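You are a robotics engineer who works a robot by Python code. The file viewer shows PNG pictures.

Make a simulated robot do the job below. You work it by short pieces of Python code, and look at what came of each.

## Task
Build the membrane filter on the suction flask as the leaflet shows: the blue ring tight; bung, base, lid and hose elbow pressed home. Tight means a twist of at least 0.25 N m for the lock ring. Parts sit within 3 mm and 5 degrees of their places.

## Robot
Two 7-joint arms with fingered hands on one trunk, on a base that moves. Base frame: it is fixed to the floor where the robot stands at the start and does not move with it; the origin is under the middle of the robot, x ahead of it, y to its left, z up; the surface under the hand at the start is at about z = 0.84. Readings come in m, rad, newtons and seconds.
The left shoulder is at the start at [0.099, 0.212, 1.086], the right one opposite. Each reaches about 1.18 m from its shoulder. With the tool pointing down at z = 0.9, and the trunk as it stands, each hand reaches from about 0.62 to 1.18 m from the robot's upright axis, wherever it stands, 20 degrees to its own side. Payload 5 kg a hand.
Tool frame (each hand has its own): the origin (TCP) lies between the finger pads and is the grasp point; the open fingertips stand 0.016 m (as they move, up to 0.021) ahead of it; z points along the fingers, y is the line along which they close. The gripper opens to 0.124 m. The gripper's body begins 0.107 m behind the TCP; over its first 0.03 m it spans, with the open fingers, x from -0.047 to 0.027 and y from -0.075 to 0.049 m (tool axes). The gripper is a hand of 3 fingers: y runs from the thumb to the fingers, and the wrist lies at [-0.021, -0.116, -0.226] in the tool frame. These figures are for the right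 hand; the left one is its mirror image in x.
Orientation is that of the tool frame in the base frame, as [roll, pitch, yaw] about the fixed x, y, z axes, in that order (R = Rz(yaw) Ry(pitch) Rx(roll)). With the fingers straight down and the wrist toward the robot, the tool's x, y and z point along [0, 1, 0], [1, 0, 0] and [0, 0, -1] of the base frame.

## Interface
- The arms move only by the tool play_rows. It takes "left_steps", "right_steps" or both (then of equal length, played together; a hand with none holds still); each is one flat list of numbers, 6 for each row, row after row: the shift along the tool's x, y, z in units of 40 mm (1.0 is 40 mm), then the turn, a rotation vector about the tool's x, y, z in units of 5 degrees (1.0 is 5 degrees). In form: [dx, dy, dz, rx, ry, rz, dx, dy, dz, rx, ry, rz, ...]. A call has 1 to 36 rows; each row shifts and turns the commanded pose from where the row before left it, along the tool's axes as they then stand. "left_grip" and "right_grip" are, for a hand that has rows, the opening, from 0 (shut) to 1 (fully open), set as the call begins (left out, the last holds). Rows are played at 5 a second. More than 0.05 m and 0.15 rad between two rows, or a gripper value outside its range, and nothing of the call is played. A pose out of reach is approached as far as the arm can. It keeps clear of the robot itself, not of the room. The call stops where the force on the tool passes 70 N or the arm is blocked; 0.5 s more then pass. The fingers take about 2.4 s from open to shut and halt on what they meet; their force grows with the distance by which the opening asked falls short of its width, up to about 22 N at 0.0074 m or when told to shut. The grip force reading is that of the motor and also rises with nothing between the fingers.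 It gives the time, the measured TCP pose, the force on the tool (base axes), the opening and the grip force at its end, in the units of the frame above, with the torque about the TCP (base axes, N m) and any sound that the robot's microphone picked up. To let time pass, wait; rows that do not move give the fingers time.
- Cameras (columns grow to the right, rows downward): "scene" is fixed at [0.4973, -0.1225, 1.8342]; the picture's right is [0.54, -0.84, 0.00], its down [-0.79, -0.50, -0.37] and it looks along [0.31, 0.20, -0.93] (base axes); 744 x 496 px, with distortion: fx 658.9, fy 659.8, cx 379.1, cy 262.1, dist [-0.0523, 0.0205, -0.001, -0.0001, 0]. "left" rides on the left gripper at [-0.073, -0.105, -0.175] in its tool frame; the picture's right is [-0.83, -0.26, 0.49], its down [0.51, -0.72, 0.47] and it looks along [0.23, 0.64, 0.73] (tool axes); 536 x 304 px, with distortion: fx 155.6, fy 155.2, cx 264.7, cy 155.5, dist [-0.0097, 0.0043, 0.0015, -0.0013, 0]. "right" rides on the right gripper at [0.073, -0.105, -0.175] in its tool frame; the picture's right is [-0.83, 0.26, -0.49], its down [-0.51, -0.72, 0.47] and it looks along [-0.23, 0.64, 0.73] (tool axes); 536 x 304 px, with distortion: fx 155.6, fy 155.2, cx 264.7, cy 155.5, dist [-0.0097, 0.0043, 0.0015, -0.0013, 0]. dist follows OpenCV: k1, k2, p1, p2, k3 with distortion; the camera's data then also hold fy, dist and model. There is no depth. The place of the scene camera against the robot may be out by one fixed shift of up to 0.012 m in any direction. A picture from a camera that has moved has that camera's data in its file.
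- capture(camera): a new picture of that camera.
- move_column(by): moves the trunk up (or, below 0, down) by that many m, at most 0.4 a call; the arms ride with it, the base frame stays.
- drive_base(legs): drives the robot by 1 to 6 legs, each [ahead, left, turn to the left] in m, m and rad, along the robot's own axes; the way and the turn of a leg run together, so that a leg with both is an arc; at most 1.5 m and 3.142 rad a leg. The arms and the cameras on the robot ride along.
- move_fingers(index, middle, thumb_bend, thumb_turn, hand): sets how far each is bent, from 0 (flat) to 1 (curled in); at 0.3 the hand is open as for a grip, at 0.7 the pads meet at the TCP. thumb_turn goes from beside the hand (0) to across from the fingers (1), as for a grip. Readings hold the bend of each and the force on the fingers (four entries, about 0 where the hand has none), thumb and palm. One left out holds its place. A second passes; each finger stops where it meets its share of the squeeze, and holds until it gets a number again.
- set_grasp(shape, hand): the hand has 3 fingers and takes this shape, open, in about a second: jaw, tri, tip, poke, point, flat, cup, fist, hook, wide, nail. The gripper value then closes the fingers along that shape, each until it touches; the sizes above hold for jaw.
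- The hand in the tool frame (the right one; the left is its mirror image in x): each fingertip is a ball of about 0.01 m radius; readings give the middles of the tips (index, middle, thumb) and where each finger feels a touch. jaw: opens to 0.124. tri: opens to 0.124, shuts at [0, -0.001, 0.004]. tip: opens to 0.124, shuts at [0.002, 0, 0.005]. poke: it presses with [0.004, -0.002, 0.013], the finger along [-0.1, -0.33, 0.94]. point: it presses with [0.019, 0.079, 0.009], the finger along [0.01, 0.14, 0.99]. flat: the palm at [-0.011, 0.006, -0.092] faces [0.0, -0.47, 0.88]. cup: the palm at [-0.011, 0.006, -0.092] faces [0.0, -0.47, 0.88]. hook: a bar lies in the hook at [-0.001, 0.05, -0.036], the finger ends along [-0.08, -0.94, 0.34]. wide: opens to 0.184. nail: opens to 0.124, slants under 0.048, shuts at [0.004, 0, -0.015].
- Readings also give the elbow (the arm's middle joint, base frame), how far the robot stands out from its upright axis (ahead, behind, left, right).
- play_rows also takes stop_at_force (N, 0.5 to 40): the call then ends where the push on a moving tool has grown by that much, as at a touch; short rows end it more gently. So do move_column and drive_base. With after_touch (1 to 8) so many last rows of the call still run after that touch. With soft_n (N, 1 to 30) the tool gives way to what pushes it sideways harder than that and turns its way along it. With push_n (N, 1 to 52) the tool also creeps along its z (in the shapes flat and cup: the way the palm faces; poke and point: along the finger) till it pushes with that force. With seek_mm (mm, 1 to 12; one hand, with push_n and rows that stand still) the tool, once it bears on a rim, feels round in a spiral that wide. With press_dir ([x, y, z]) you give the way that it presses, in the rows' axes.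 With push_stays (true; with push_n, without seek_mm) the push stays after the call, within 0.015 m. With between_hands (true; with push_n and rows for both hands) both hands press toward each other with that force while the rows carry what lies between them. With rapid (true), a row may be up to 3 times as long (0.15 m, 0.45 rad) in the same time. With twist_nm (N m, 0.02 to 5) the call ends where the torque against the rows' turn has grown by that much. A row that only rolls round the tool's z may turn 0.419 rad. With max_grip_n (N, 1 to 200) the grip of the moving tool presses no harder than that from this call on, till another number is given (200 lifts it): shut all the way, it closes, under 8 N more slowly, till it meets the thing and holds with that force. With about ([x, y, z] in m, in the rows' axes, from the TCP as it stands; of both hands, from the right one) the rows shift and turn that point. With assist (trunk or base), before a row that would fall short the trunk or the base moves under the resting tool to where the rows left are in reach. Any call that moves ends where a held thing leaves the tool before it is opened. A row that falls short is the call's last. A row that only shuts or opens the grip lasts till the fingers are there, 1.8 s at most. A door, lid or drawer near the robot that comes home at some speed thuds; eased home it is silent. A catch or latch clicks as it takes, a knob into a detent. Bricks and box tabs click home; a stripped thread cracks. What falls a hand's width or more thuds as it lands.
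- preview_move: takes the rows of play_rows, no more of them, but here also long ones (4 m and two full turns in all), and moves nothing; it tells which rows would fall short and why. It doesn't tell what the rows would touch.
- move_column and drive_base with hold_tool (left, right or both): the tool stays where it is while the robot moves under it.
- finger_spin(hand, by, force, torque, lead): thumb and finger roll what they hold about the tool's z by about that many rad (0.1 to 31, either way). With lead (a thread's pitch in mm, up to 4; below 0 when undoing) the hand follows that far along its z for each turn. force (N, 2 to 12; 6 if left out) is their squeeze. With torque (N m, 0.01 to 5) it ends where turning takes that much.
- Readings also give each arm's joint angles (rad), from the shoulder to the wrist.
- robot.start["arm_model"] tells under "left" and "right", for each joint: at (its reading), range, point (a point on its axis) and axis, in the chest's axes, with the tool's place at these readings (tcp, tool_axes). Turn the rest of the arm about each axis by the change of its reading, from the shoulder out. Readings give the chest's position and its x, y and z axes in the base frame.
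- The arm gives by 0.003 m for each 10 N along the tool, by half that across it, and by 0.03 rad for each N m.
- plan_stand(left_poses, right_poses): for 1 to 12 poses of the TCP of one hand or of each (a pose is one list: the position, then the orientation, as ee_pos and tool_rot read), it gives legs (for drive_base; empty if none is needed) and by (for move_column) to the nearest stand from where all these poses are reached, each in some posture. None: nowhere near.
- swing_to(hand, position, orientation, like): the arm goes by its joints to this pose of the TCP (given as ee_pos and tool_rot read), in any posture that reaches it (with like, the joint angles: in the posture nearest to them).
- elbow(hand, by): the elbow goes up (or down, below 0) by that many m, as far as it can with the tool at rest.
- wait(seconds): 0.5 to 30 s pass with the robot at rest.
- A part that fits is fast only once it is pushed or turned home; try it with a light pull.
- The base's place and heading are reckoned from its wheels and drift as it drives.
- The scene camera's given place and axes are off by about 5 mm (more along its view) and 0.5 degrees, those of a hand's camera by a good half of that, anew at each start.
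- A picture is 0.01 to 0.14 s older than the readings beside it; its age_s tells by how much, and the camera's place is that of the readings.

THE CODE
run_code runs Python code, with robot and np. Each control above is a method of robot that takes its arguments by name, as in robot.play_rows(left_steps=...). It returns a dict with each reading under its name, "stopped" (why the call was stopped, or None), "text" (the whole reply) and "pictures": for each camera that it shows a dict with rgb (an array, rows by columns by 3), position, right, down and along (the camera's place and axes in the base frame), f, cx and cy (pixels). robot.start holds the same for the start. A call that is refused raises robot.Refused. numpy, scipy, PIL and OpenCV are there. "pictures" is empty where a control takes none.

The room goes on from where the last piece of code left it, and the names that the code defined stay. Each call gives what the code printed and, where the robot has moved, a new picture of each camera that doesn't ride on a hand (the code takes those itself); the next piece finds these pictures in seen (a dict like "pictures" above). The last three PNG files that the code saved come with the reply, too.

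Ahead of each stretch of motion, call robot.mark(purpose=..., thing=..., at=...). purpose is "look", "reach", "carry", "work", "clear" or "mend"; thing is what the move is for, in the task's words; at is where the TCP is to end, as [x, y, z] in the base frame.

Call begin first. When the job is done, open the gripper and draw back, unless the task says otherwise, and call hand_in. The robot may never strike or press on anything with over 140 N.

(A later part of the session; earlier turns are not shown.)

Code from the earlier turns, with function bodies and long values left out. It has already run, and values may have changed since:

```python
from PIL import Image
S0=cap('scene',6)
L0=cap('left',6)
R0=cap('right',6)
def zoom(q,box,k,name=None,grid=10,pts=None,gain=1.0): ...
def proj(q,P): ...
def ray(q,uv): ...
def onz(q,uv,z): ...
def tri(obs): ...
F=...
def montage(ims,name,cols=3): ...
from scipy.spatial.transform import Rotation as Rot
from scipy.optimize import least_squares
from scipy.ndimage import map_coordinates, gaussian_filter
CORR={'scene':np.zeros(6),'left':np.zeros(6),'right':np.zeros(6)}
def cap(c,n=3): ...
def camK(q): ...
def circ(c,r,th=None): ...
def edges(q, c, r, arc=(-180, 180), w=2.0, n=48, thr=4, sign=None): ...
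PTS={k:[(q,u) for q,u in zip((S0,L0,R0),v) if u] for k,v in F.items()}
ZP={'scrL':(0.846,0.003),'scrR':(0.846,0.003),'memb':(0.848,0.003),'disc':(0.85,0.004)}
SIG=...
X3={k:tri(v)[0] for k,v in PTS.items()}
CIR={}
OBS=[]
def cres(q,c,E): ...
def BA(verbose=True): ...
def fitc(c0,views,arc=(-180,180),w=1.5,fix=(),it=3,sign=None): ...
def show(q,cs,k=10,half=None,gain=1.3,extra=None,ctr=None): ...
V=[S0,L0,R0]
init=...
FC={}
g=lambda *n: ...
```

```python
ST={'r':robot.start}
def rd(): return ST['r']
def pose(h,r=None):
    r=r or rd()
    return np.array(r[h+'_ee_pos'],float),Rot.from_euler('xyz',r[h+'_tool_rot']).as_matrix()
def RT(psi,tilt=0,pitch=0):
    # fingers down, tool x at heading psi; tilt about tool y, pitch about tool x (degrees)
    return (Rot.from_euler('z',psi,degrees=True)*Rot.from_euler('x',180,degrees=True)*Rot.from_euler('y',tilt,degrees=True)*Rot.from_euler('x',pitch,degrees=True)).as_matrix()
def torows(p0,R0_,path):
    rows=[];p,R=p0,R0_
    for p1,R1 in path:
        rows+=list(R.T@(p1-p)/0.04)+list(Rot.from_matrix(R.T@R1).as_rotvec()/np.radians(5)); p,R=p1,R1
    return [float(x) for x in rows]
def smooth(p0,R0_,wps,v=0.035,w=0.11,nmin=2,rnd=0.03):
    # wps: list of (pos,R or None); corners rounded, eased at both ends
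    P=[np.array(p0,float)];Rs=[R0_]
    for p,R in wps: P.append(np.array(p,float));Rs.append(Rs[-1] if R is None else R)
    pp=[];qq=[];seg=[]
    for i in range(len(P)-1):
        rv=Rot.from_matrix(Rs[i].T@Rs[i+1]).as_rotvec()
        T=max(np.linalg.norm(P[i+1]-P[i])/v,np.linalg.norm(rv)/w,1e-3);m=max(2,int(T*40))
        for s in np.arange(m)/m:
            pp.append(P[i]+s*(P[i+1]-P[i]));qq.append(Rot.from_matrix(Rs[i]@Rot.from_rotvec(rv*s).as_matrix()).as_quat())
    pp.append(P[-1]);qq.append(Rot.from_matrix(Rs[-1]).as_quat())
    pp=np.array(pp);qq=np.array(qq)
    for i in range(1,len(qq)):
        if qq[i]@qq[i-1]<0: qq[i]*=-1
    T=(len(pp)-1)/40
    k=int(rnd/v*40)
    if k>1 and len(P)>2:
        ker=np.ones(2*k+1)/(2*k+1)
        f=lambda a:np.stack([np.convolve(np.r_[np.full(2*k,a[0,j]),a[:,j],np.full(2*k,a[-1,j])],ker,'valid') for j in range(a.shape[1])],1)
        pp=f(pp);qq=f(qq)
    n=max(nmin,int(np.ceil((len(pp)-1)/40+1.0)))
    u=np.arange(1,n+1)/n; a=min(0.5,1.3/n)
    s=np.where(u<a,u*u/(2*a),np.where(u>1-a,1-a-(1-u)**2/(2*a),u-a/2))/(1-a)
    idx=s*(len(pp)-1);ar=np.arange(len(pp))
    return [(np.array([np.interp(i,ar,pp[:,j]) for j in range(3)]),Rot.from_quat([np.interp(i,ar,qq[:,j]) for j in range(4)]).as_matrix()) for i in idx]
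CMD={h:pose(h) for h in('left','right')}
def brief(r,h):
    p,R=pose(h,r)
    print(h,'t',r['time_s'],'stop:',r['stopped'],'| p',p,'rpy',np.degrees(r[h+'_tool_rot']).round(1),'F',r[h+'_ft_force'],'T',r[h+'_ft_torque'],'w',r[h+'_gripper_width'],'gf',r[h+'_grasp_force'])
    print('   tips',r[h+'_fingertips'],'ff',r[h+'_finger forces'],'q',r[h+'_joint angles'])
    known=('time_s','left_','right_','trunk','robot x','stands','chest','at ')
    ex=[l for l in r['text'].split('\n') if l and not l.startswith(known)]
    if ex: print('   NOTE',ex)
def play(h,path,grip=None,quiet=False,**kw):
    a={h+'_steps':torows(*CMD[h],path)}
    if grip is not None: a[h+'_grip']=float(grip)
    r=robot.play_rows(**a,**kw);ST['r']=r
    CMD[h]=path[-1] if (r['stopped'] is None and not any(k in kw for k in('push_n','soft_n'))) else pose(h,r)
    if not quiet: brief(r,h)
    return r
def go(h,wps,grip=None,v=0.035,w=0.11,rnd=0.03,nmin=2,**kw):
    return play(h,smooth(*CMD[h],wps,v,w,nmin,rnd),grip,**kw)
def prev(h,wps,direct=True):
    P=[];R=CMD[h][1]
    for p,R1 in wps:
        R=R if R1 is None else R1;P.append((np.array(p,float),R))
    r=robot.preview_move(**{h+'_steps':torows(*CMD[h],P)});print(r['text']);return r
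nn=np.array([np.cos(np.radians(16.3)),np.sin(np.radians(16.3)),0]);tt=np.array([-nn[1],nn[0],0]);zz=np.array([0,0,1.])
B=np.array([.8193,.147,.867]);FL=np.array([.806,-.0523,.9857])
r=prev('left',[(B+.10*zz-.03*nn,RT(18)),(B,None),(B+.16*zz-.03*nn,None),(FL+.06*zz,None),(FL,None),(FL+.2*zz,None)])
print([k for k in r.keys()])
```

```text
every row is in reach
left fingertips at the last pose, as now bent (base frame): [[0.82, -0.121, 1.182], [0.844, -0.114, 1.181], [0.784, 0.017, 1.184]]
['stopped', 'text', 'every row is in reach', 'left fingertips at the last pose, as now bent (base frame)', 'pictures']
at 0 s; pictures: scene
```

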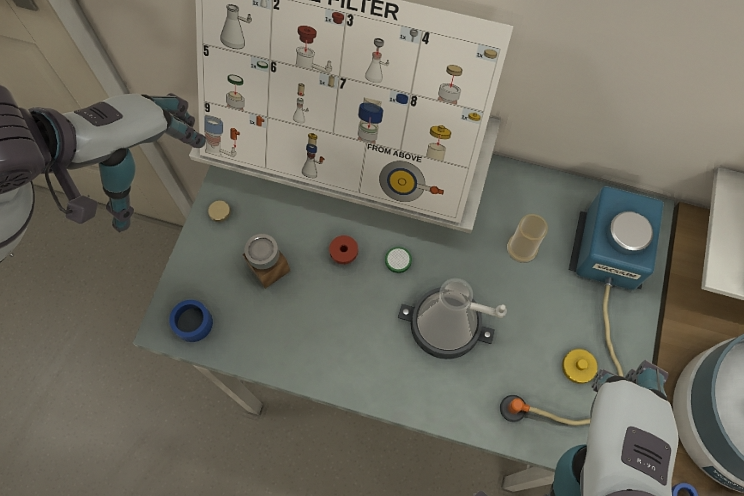

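```python
robot.mark(purpose='reach',thing='bung',at=[.8193,.147,.872])
r=go('left',[(B+.085*zz-.02*nn,RT(18))],grip=0.56)
L1=cap('left');S1=cap('scene');R1=cap('right')
tips=lambda h,r=None:(lambda p,R:p+np.array((r or rd())[h+'_fingertips'])@R.T)(*pose(h,r))
zoom(L1,(0,0,536,304),3,'a.png',grid=20,gain=1.3,pts=[proj(L1,circ(FC[k][:3],FC[k][3])) for k in('bung_t','base_t','memb_i','flask_t')]+[proj(L1,tips('left'))])
print(CMD['left'][0])
```

```text
left t 3.0 stop: None | p [0.8006 0.1412 0.9514] rpy [180.    0.1  17.9] F [0.3, 0.1, -0.2] T [0.02, 0.01, 0.01] w 0.0684 gf 0.1
   tips [[-0.0074, 0.0439, 0.0049], [0.0149, 0.0441, 0.005], [-0.0002, -0.0447, 0.0037]] ff [0.0, 0.0, 0.1, 0.0, 0.0, 0.0] q [1.758, 0.607, -0.661, 1.595, 1.482, -1.613, -0.464]
   NOTE ["left joints allow a turn about the tool's z of: [2.443, -3.665]"]
[0.8001 0.1414 0.952 ]
at 3 s; pictures: scene, a.png
```

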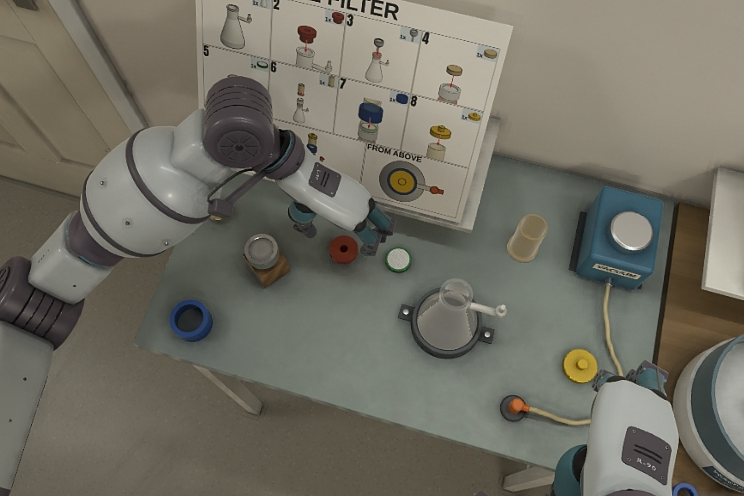

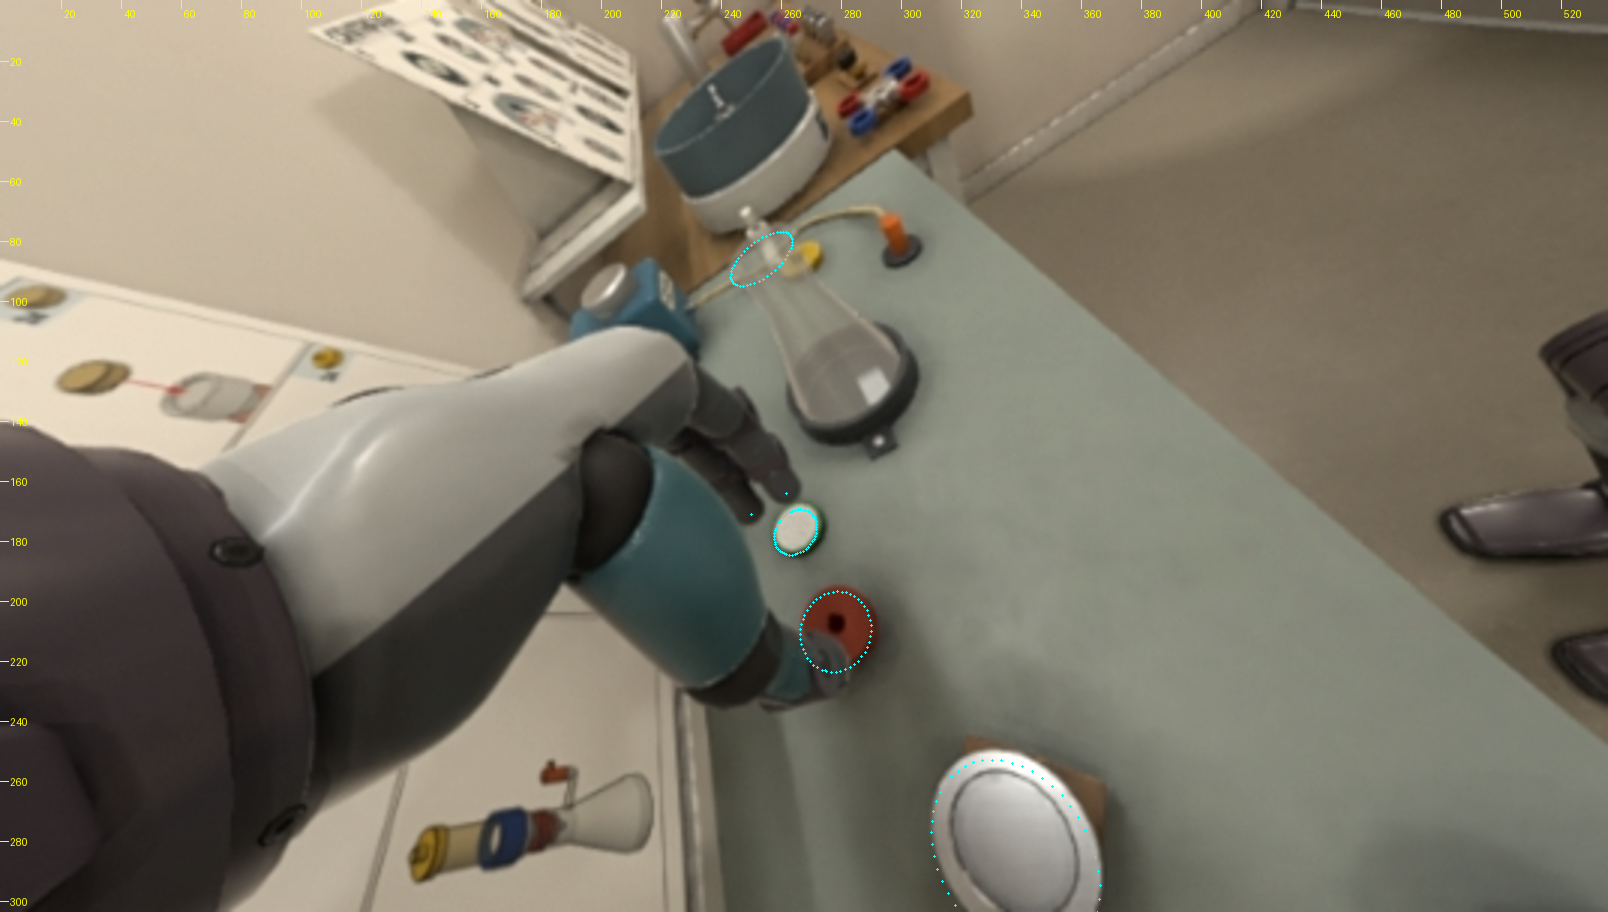

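```python
montage([zoom(L1,(240,150,310,240),10,gain=1.4),zoom(L1,(230,60,320,160),9,gain=1.4)],'a.png')
montage([zoom(L1,(300,234,380,304),10,gain=1.2),zoom(S1,(280,180,410,280),7,gain=1.5,pts=[proj(S1,tips('left'))])],'b.png')
```

```text
at 3 s; pictures: a.png, b.png
```

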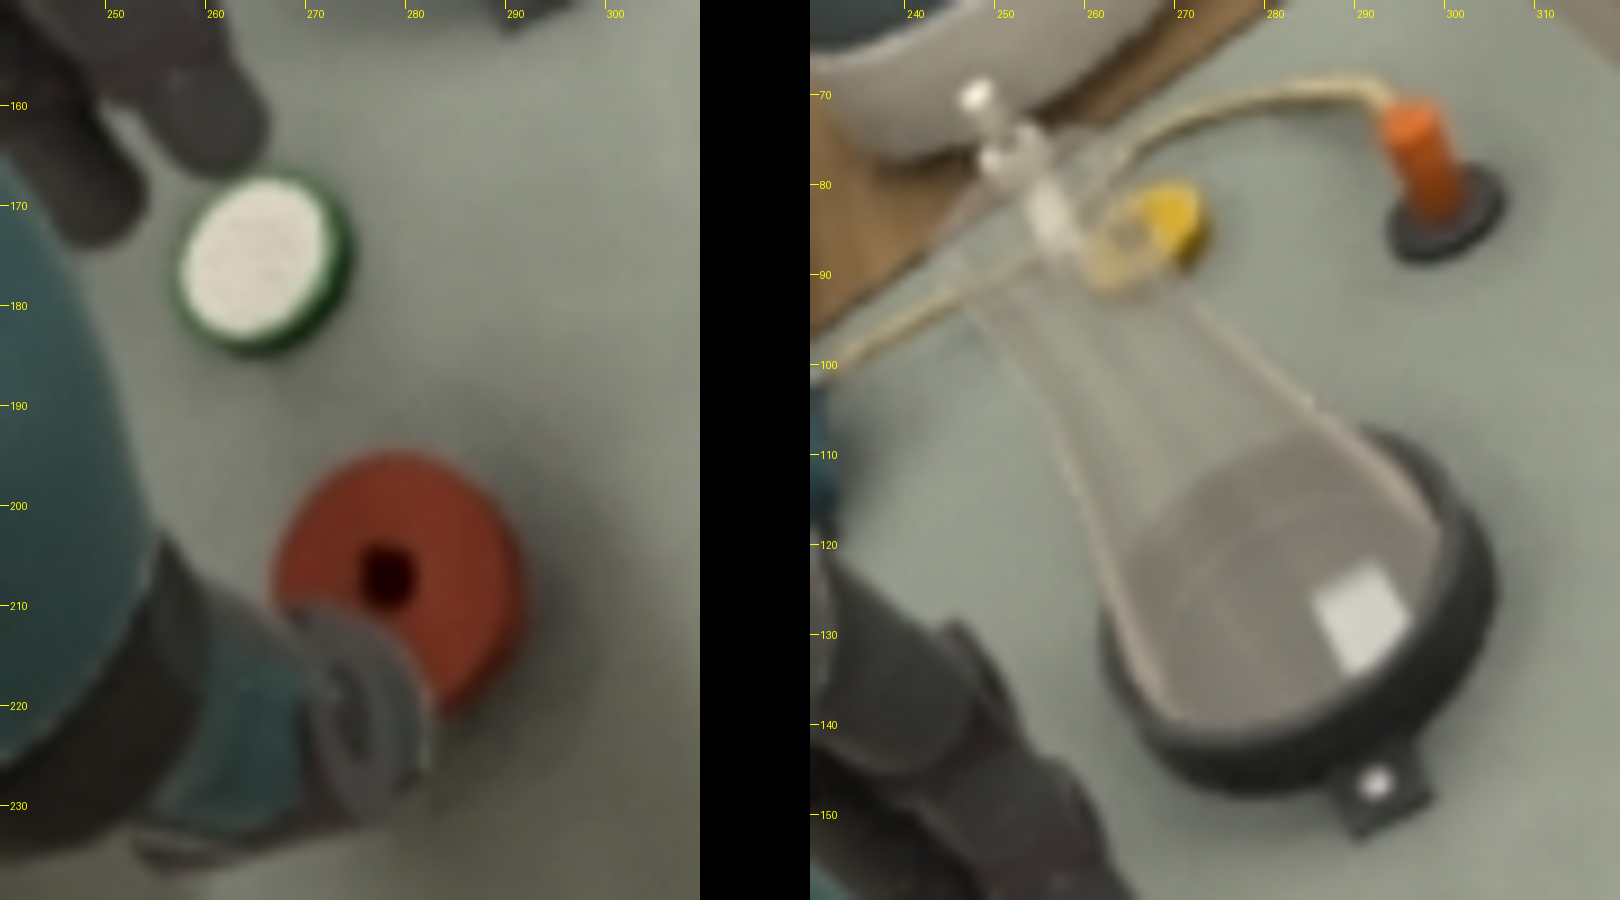

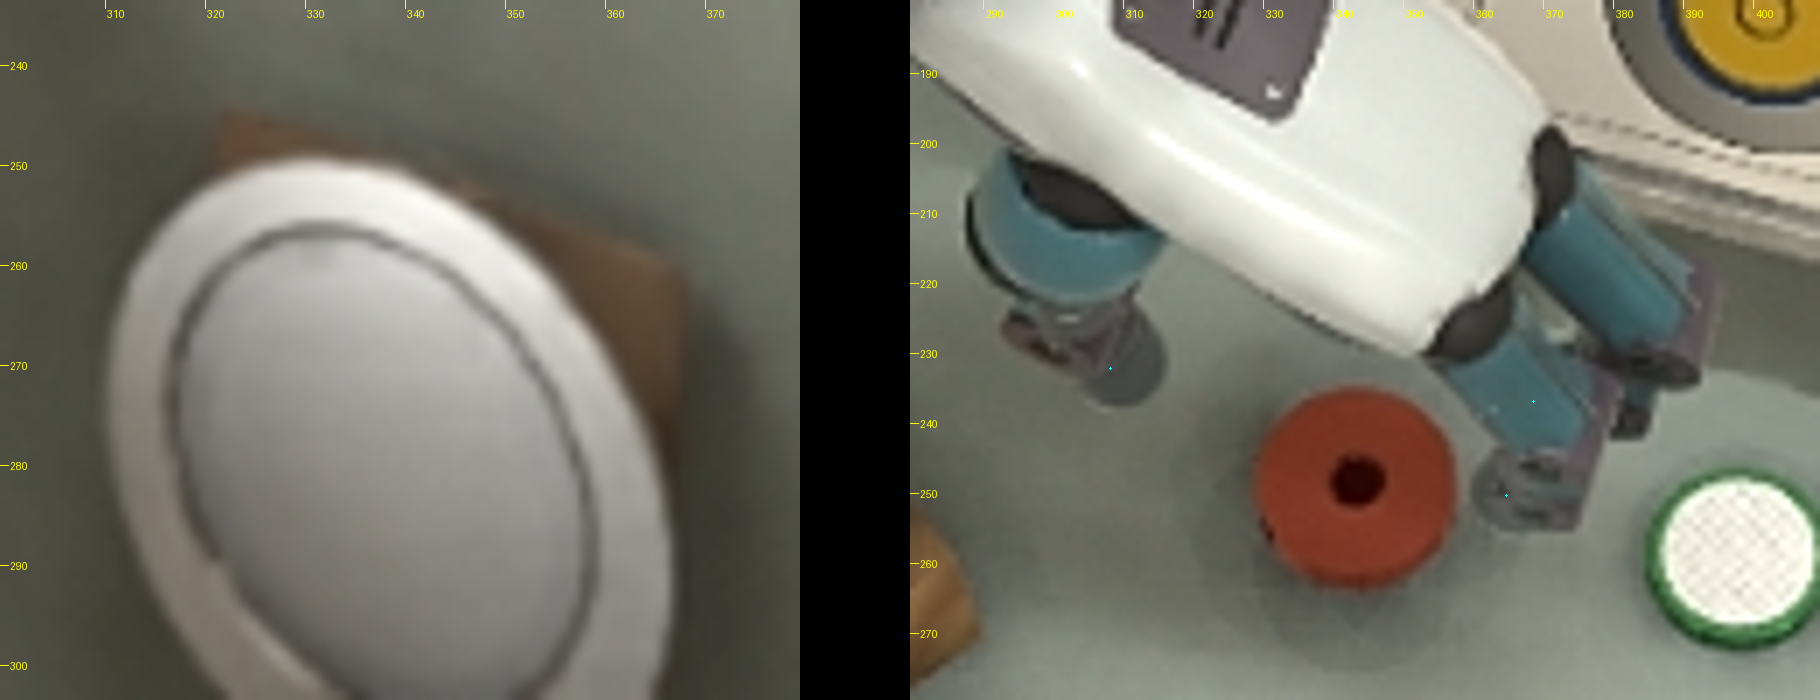

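```python
for k,u in {'bung':(278.2,207.2),'memb':(265.0,175.2),'nip':(248.05,70.05),'scrL':(292.4,146.5),'elb':(296.2,73.05)}.items(): PTS[k].append((L1,u))
T1=tips('left')
KN=[(S1,T1[2],(309.8,231.2),.8),(S1,T1[0],(366.1,249.2),.8),(L1,T1[0],(261.3,162.0),.8),(L1,T1[1],(249.3,169.3),.8)]
ZP={'scrL':(0.846,0.004),'scrR':(0.846,0.004),'memb':(0.848,0.004),'disc':(0.85,0.004)}
def BA(verbose=True):
    pk=list(PTS);ck=[k for k in CIR if any(o[0]==k for o in OBS)];cams=list(CORR)
    x0=np.concatenate([CORR[c] for c in cams]+[X3[k] for k in pk]+[CIR[k] for k in ck])
    def f(x):
        for i,c in enumerate(cams): CORR[c]=x[6*i:6*i+6].copy()
        for i,k in enumerate(pk): X3[k]=x[18+3*i:21+3*i].copy()
        b=18+3*len(pk)
        for i,k in enumerate(ck): CIR[k]=x[b+4*i:b+4*i+4].copy()
        r=[CORR[c]/SIG[c] for c in cams]
        for k in pk:
            for q,u in PTS[k]: r.append((proj(q,X3[k])[0]-u)/0.4)
        for q,P,u,s in KN: r.append((proj(q,P)[0]-u)/s)
        for k,(z,s) in ZP.items(): r.append([((X3[k] if k in X3 else CIR[k])[2]-z)/s])
        for k,q,E in OBS: r.append(cres(q,CIR[k],E)/0.3/np.sqrt(max(1,len(E)/8)))
        return np.concatenate(r)
    s=least_squares(f,x0,loss='soft_l1',f_scale=1.5,x_scale=0.001,max_nfev=12)
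    f(s.x)
    if verbose:
        for c in cams: print(c,CORR[c])
        for k in pk: print(k,X3[k],[np.round(proj(q,X3[k])[0]-u,1).tolist() for q,u in PTS[k]])
        print('KN',[np.round(proj(q,P)[0]-u,1).tolist() for q,P,u,s in KN])
        for k in ck: print(k,CIR[k],[round(float(np.sqrt(np.mean(cres(q,CIR[k],E)**2))),2) for kk,q,E in OBS if kk==k])
def addc(k,q,arc=(-180,180),w=1.5,c=None,sign=None):
    c=CIR[k] if c is None else c
    cc,Es,e=fitc(c,[(q,arc)],fix=(2,),w=w,sign=sign)
    OBS.append((k,q,Es[0][1]));return cc,e
for k,vs in {'base_t':[S0,L0],'memb_i':[S0,L0,R0],'disc_t':[S0,L0,R0],'ring_i':[S0,L0]}.items():
    CIR[k]=FC[k].copy()
    for q in vs: addc(k,q,w=1.2)
print(addc('base_t',L1,w=4));print(addc('memb_i',L1,w=2.5))
import time;t=time.time();BA();print(time.time()-t)
```

```text
(array([0.7335, 0.2355, 0.922 , 0.0253]), [0.1])
(array([0.8566, 0.0639, 0.8484, 0.0186]), [0.16])
scene [-0.0028 -0.006  -0.0017 -0.0028 -0.0023 -0.0031]
left [ 0.0015 -0.0002  0.0005  0.0018  0.0013  0.005 ]
right [-0.0016  0.0039 -0.0042  0.0008  0.0034  0.0024]
disc [0.7683 0.3669 0.8517] [[-0.1, 0.0], [-0.0, 0.1], [0.1, -0.1]]
base [0.7309 0.2374 0.9241] [[-0.2, 0.2], [-0.1, -0.2], [0.1, -0.0]]
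ring [0.5913 0.284  0.8729] [[-0.2, 0.2], [-0.0, -0.3]]
bung [0.8158 0.147  0.8691] [[0.1, 0.0], [0.0, 0.0], [-0.1, 0.1], [-0.1, 0.0]]
memb [0.8542 0.0681 0.8497] [[-0.0, 0.1], [-0.1, 0.1], [0.1, -0.1], [-0.1, 0.0]]
flask [ 0.8024 -0.0515  0.9868] [[-0.3, 0.2], [-0.3, -0.5], [0.2, 0.5]]
scrL [0.7848 0.0116 0.848 ] [[0.0, 0.2], [-0.1, -0.0], [0.0, -0.1], [-0.0, 0.0]]
scrR [ 0.8216 -0.1145  0.846 ] [[-0.0, 0.0], [0.1, -0.0]]
nip [ 0.8209 -0.1145  0.9874] [[0.1, 0.1], [0.0, 0.1], [-0.1, -0.3], [-0.1, -0.0]]
fun [ 0.9802 -0.0932  0.9292] [[-0.2, -0.2], [0.1, -0.0], [0.5, 0.6]]
lid [ 0.8518 -0.2593  0.8635] [[-0.1, -0.1], [-0.0, -0.0], [0.2, 0.4]]
elb [ 0.7421 -0.202   0.8803] [[0.0, 0.0], [-0.2, 0.1], [-0.1, -0.0]]
ledR [ 0.9207 -0.0182  0.9411] [[-0.0, -0.2], [0.2, 0.1], [-0.1, 0.2]]
ledL [0.7996 0.4293 0.9282] [[0.2, 0.3], [-1.8, -0.1]]
brdL [0.8034 0.404  0.9473] [[-0.0, -0.1], [0.1, 0.0]]
brdR [0.9183 0.0023 0.9465] [[0.2, -0.4], [0.5, 0.3], [-0.6, 0.1]]
topR [1.0602 0.0422 1.2051] [[0.1, 0.0], [-0.3, -0.0]]
KN [[-0.4, -0.3], [-0.1, -0.1], [-0.4, 0.4], [-0.1, -0.1]]
base_t [0.7313 0.2381 0.9235 0.025 ] [0.15, 0.1, 0.11]
memb_i [0.8543 0.0681 0.8494 0.0181] [0.18, 0.15, 0.14, 0.21]
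disc_t [0.7685 0.3667 0.852  0.0176] [0.23, 0.11, 0.19]
ring_i [0.5918 0.2846 0.8715 0.0221] [0.17, 0.19]
12.300610065460205
at 3 s; pictures: none, as the robot has not moved
```

```python
B=X3['bung'].copy();Rg=RT(18)
tgt=B-0.003*Rg[:,0]+np.array([0,0,0.001])
robot.mark(purpose='reach',thing='bung',at=tgt.tolist())
r=go('left',[(tgt+0.025*zz,Rg),(tgt,None)],v=0.025,rnd=0.012)
L2=cap('left');S2=cap('scene')
def hold(h,n=1,**kw): return play(h,[CMD[h]]*n,**kw)
bc=[np.r_[B,.023],np.r_[B,.0057]]
montage([show(L2,bc,8,45,extra=[proj(L2,tips('left'))],gain=1.6),show(S2,bc,8,45,extra=[proj(S2,tips('left'))],gain=1.6)],'a.png')
```

```text
left t 4.6 stop: None | p [0.8138 0.1472 0.8696] rpy [180.    0.1  18. ] F [0.2, 0.5, 0.5] T [-0.03, -0.01, 0.01] w 0.0685 gf 0.1
   tips [[-0.0074, 0.0439, 0.0049], [0.0149, 0.0441, 0.005], [-0.0002, -0.0447, 0.0037]] ff [0.0, 0.0, 0.0, 0.0, 0.0, 0.0] q [1.656, 0.621, -0.688, 1.571, 1.438, -1.518, -0.548]
   NOTE ["left joints allow a turn about the tool's z of: [2.443, -3.665]"]
at 5 s; pictures: scene, a.png
```

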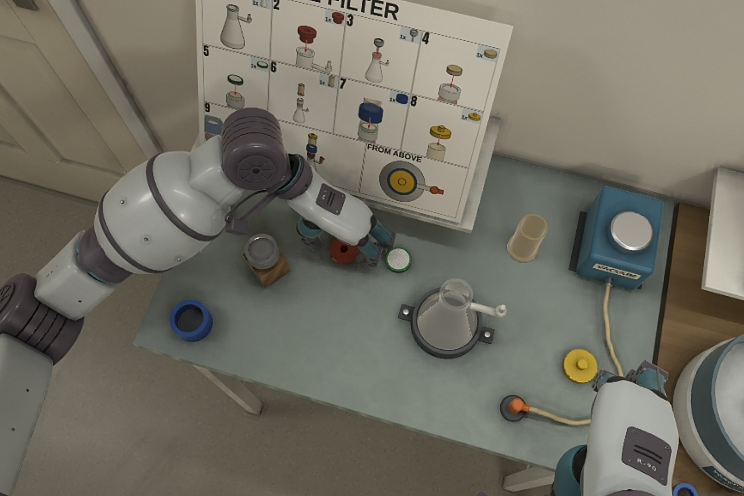

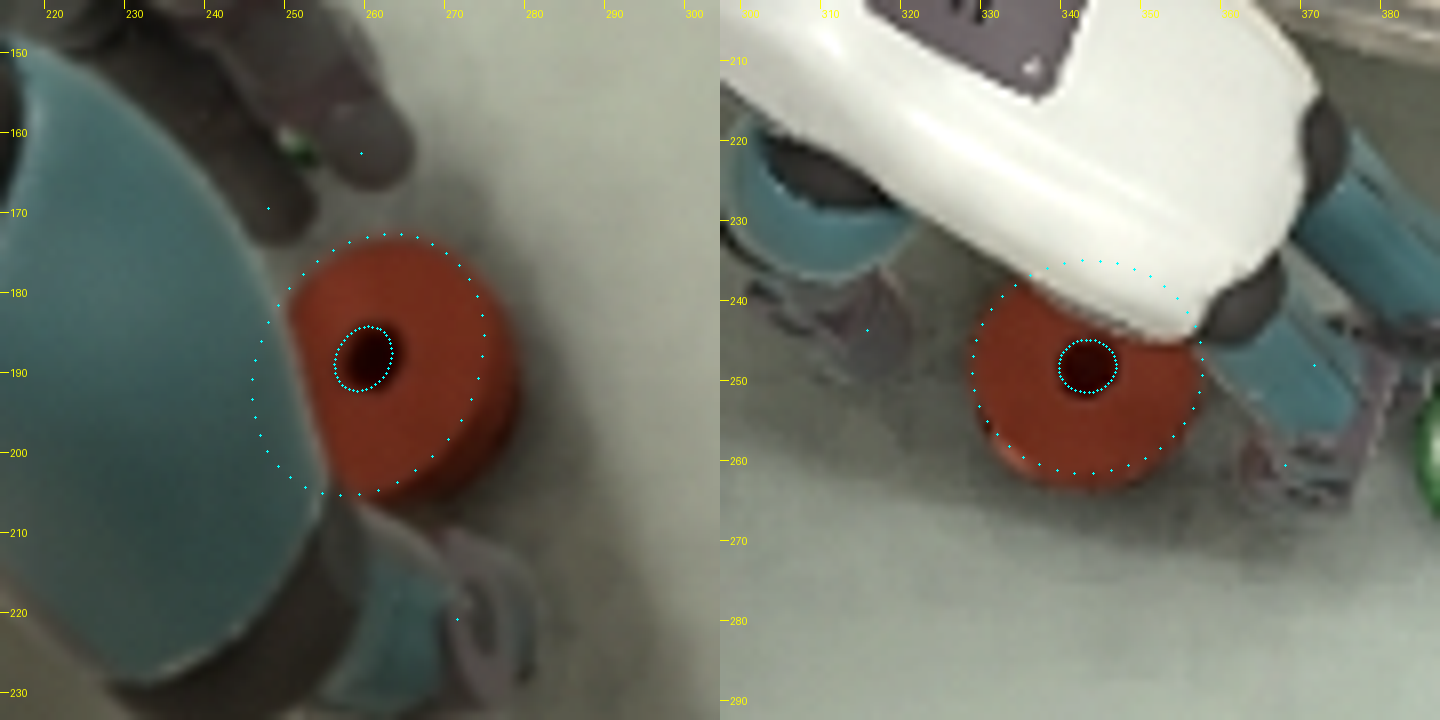

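```python
c,Es,e=fitc(np.r_[B,.0057],[L2],fix=(2,),w=1.5);print(c,e)
PTS['bung'].append((L2,tuple(proj(L2,c[:3])[0])))
r=hold('left',1,grip=0.0)
L3=cap('left');S3=cap('scene')
print(fitc(np.r_[B,.0057],[L3],fix=(2,),w=2)[::2],fitc(np.r_[B,.0057],[S3],fix=(2,),w=2)[::2])
montage([show(L3,bc,8,45,extra=[proj(L3,tips('left'))],gain=1.6),show(S3,bc,8,45,extra=[proj(S3,tips('left'))],gain=1.6)],'a.png')
print(r['text'])
```

```text
[0.8137 0.1471 0.8691 0.0059] [0.2]
left t 6.4 stop: None | p [0.814  0.1471 0.8694] rpy [180.    0.1  18. ] F [0.4, -0.3, 0.0] T [-0.05, 0.0, 0.0] w 0.0384 gf 21.7
   tips [[-0.0095, 0.0279, 0.0053], [0.015, 0.0275, 0.0042], [-0.0009, -0.031, 0.0029]] ff [10.3, 5.2, 0.0, 0.1, 16.0, 0.0] q [1.656, 0.62, -0.688, 1.571, 1.438, -1.518, -0.548]
   NOTE ["left joints allow a turn about the tool's z of: [2.443, -3.665]"]
(array([0.8142, 0.1472, 0.8691, 0.0058]), [0.14]) (array([0.8166, 0.1472, 0.8691, 0.0064]), [0.58])
time_s: 6.4
left_ee_pos: [0.814, 0.1471, 0.8694]
left_tool_rot: [3.141, 0.001, 0.315]
left_ft_force: [0.4, -0.3, 0.0]
left_mean force: [0.15, -0.15, 0.13]
left_ft_torque: [-0.05, 0.0, 0.0]
left_gripper_width: 0.0384
left_grasp_force: 21.7
left_shape: jaw
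left_bend: [0.58, 0.59, 0.57, 1.0]
left_finger forces: [10.3, 5.2, 0.0, 0.1, 16.0, 0.0]
left_fingertips: [[-0.0095, 0.0279, 0.0053], [0.015, 0.0275, 0.0042], [-0.0009, -0.031, 0.0029]]
left_touch: [[-0.0057, 0.0208, 0.005], [0.0135, 0.0197, 0.004], [-0.0003, -0.0232, 0.0035]]
left_joint angles: [1.656, 0.62, -0.688, 1.571, 1.438, -1.518, -0.548]
left_elbow: [0.4562, 0.4704, 0.8993]
right_ee_pos: [0.6494, -0.2417, 1.2157]
right_tool_rot: [-3.14, 0.0, 1.572]
right_ft_force: [0.5, 0.1, -0.1]
right_mean force: [-0.01, -0.09, -0.21]
right_ft_torque: [-0.03, 0.0, -0.03]
right_gripper_width: 0.1237
right_grasp_force: 0.1
right_shape: jaw
right_bend: [0.3, 0.3, 0.3, 0.97]
right_finger forces: [0.1, 0.0, 0.0, 0.0, 0.0, 0.0]
right_fingertips: [[0.0088, 0.0707, 0.004], [-0.0158, 0.0726, 0.0053], [0.0002, -0.0715, 0.0027]]
right_joint angles: [2.265, 0.871, -0.77, 1.984, -1.794, 2.009, -2.227]
right_elbow: [0.4246, -0.5602, 1.1353]
left joints allow a turn about the tool's z of: [2.443, -3.665]
trunk travel left (down, up): [-0.275, 0.288]
robot x, y, heading: [-0.0024, 0.0032, 0.006]
stands out: [0.865, 0.297, 0.568, 0.658]
chest position: [0.083, 0.0002, 1.0982]
chest axes: [[0.8077, 0.0, -0.5896], [0.0, 1.0, 0.0], [0.5896, 0.0001, 0.8077]]
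at 6 s; pictures: scene, a.png
```

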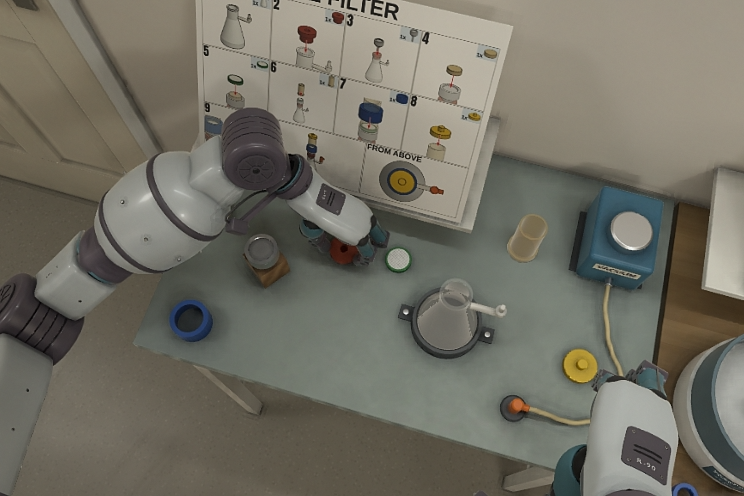

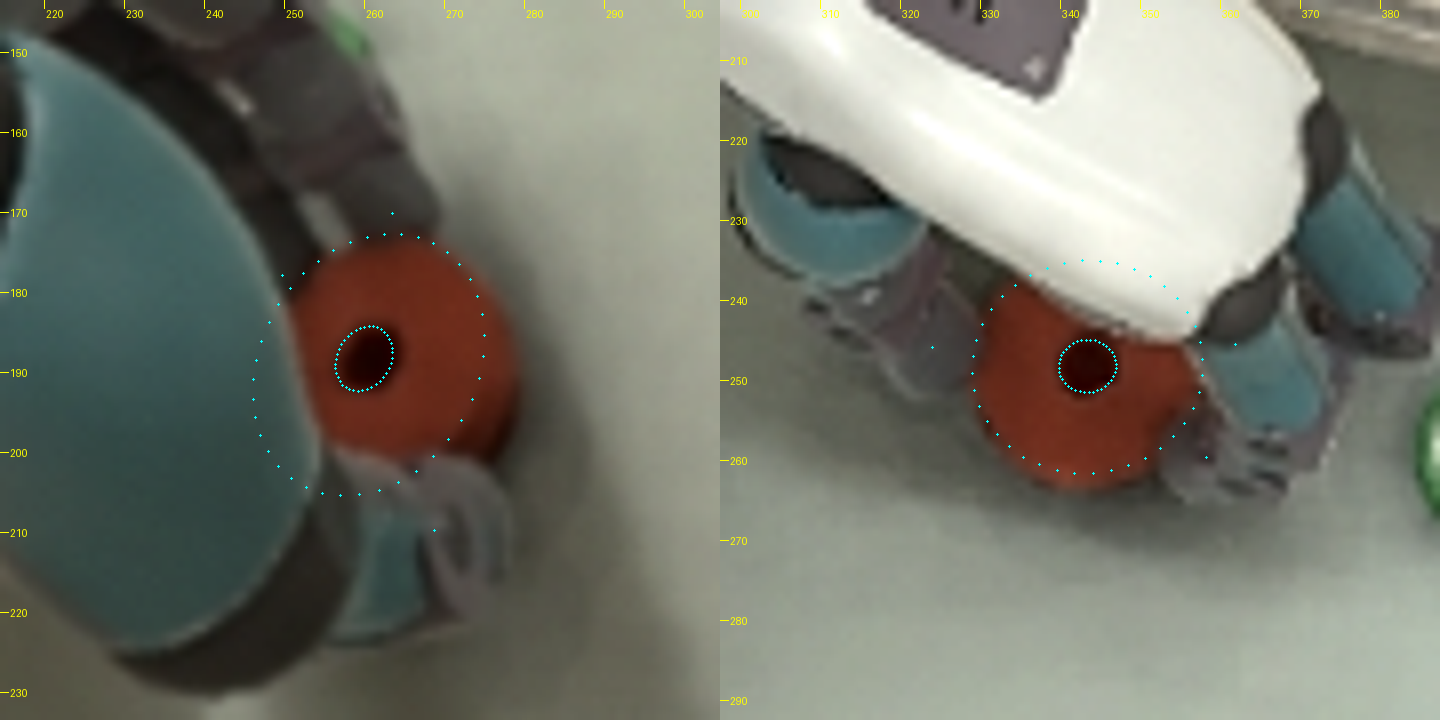

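```python
def touchc(h,r=None,rad=None):
    r=r or rd();T=np.array([t for t in r[h+'_touch'] if t is not None and len(t)==3],float)
    f=lambda x:np.hypot(T[:,0]-x[0],T[:,1]-x[1])-(x[2] if rad is None else rad)
    return least_squares(f,[0,0,.02]).x
print(touchc('left'))
c,Es,e=fitc([.8024,-.0515,.9868,.023],[(S0,(70,290))],fix=(2,),w=1.2);print(c,e)
FL=np.array([.8028,-.0515,.987])
off=np.array([.0027,-.0005,0])
hv=FL+np.array([0,0,.040])-Rg@off
robot.mark(purpose='carry',thing='bung',at=(FL+[0,0,.011]-Rg@off).tolist())
p=CMD['left'][0]
r=go('left',[(p+.035*zz,None),(p+.165*zz-.03*nn-.07*tt,None),(hv+.012*zz+.01*tt,None),(hv,None)],rnd=.02)
L4=cap('left');S4=cap('scene');R4=cap('right')
p,R=pose('left');bt=p+R@off
cs=[np.r_[FL,.023],np.r_[bt,.023],np.r_[bt,.0057]]
montage([show(L4,cs,7,45,gain=1.4),show(S4,cs,7,45,gain=1.4),show(R4,cs,14,22,gain=1.1)],'a.png')
```

```text
[ 0.0027 -0.0005  0.0229]
[ 0.8029 -0.0517  0.9868  0.0231] [0.14]
left t 9.3 stop: None | p [ 0.7991 -0.0511  1.0267] rpy [180.    0.1  18. ] F [0.1, -0.6, -0.3] T [-0.04, 0.04, 0.0] w 0.0366 gf 14.8
   tips [[-0.0091, 0.0269, 0.0046], [0.0147, 0.0262, 0.0045], [0.0, -0.0315, 0.0027]] ff [10.2, 5.6, 0.0, 0.0, 15.5, 0.0] q [1.939, 0.314, -0.773, 1.504, 1.375, -1.613, -0.236]
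   NOTE ["left joints allow a turn about the tool's z of: [1.92, -3.665]"]
at 9 s; pictures: scene, a.png
```

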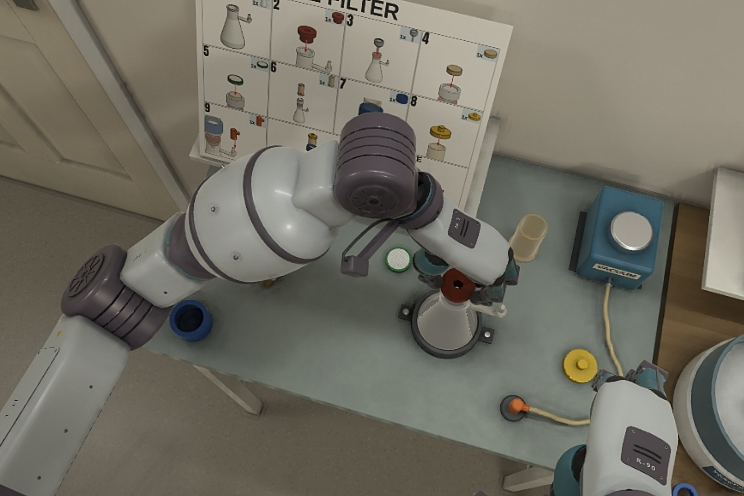

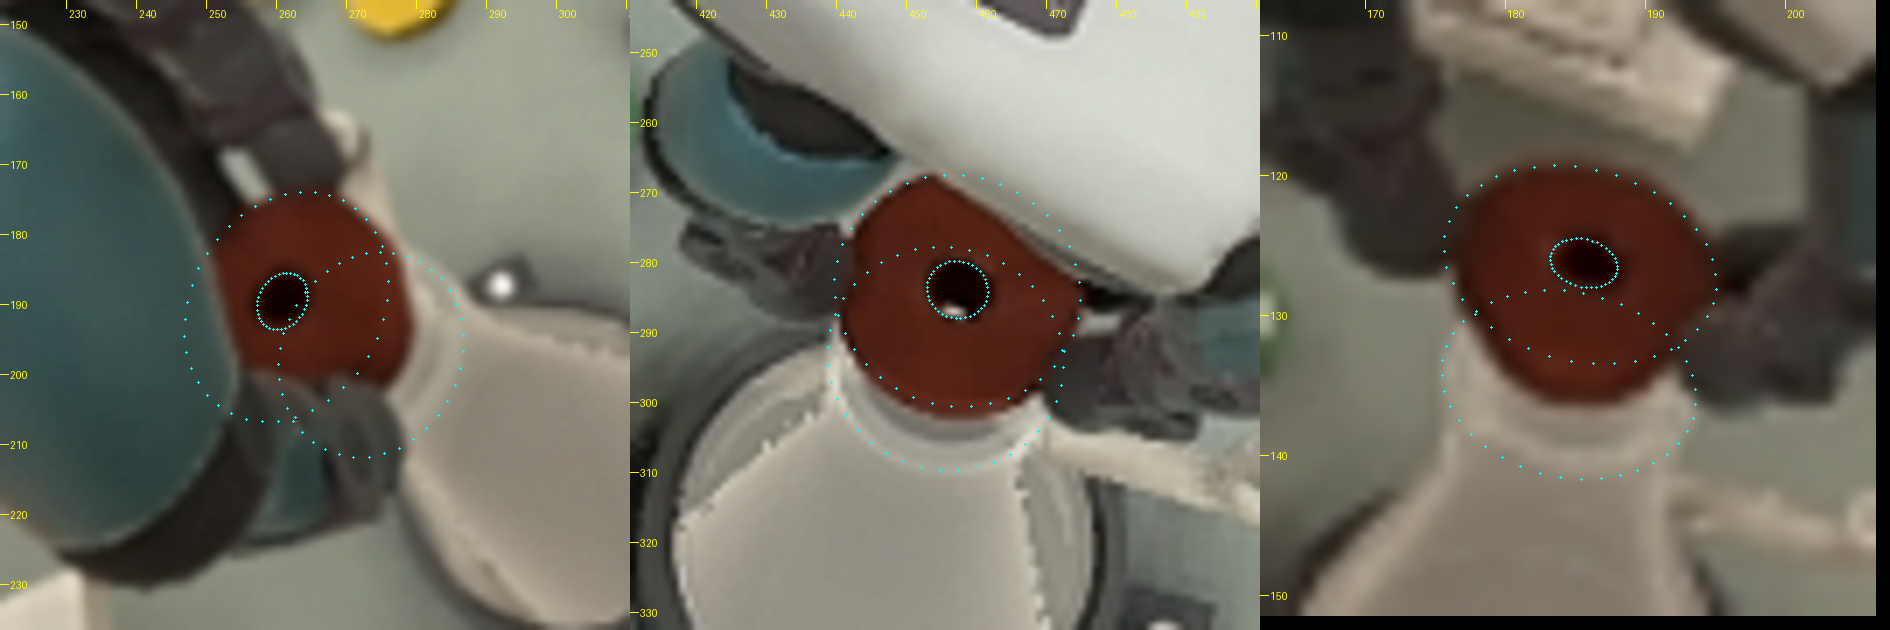

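```python
def blob(q,uv,rad=4,ch=None,dark=False,frac=0.5):
    # centroid of a bright or dark spot
    I=q['rgb'].astype(float); I=I.mean(2) if ch is None else I@np.array(ch,float)
    if dark: I=-I
    u,v=uv
    for _ in range(3):
        ys,xs=np.mgrid[v-rad:v+rad+.01:.25,u-rad:u+rad+.01:.25]
        W=map_coordinates(I,[ys,xs],order=3,mode='nearest');m=np.hypot(xs-u,ys-v)<=rad
        lo=np.percentile(W[m],25);hi=W[m].max();w=np.clip((W-lo)/(hi-lo)-frac+.15,0,.3)*m
        u,v=(xs*w).sum()/w.sum(),(ys*w).sum()/w.sum()
    return (float(u),float(v))
o=[]
for q,rad in((L4,6),(S4,6),(R4,4)):
    c,Es,e=fitc(np.r_[bt,.0058],[q],fix=(2,),w=1.2);u=proj(q,c[:3])[0];print(q['cam'],c,e,u,blob(q,u,rad,ch=(1,0,0),dark=True));o.append((q,tuple(u)))
print(tri(o),bt,touchc('left'))
print('scrR',blob(L4,(292,187),4),proj(L4,X3['scrR']))
zoom(L4,(200,100,400,304),6,'a.png',gain=1.3,pts=[proj(L4,np.array([X3[k] for k in('scrR','scrL','lid','elb','nip','memb')])),proj(L4,circ(FL,.023))])
```

```text
left [ 0.8014 -0.0504  1.0267  0.0057] [0.37] [260.9086 189.0727] (260.86415246381347, 189.16553830252423)
scene [ 0.8019 -0.0499  1.0267  0.006 ] [0.34] [457.5363 283.7514] (457.8042114321153, 283.45238432833213)
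right [ 0.8024 -0.0507  1.0267  0.0055] [0.13] [186.1678 126.2781] (186.19163506860465, 126.26433744142241)
(array([ 0.8018, -0.0504,  1.0268]), [array([-0.3,  0.1]), array([0.3, 0.2]), array([-0.2,  0.1])]) [ 0.8015 -0.0498  1.0267] [ 0.0024 -0.0007  0.0232]
scrR (292.16237525560075, 187.2434312128809) [[291.2959 188.5829]]
at 9 s; pictures: a.png
```

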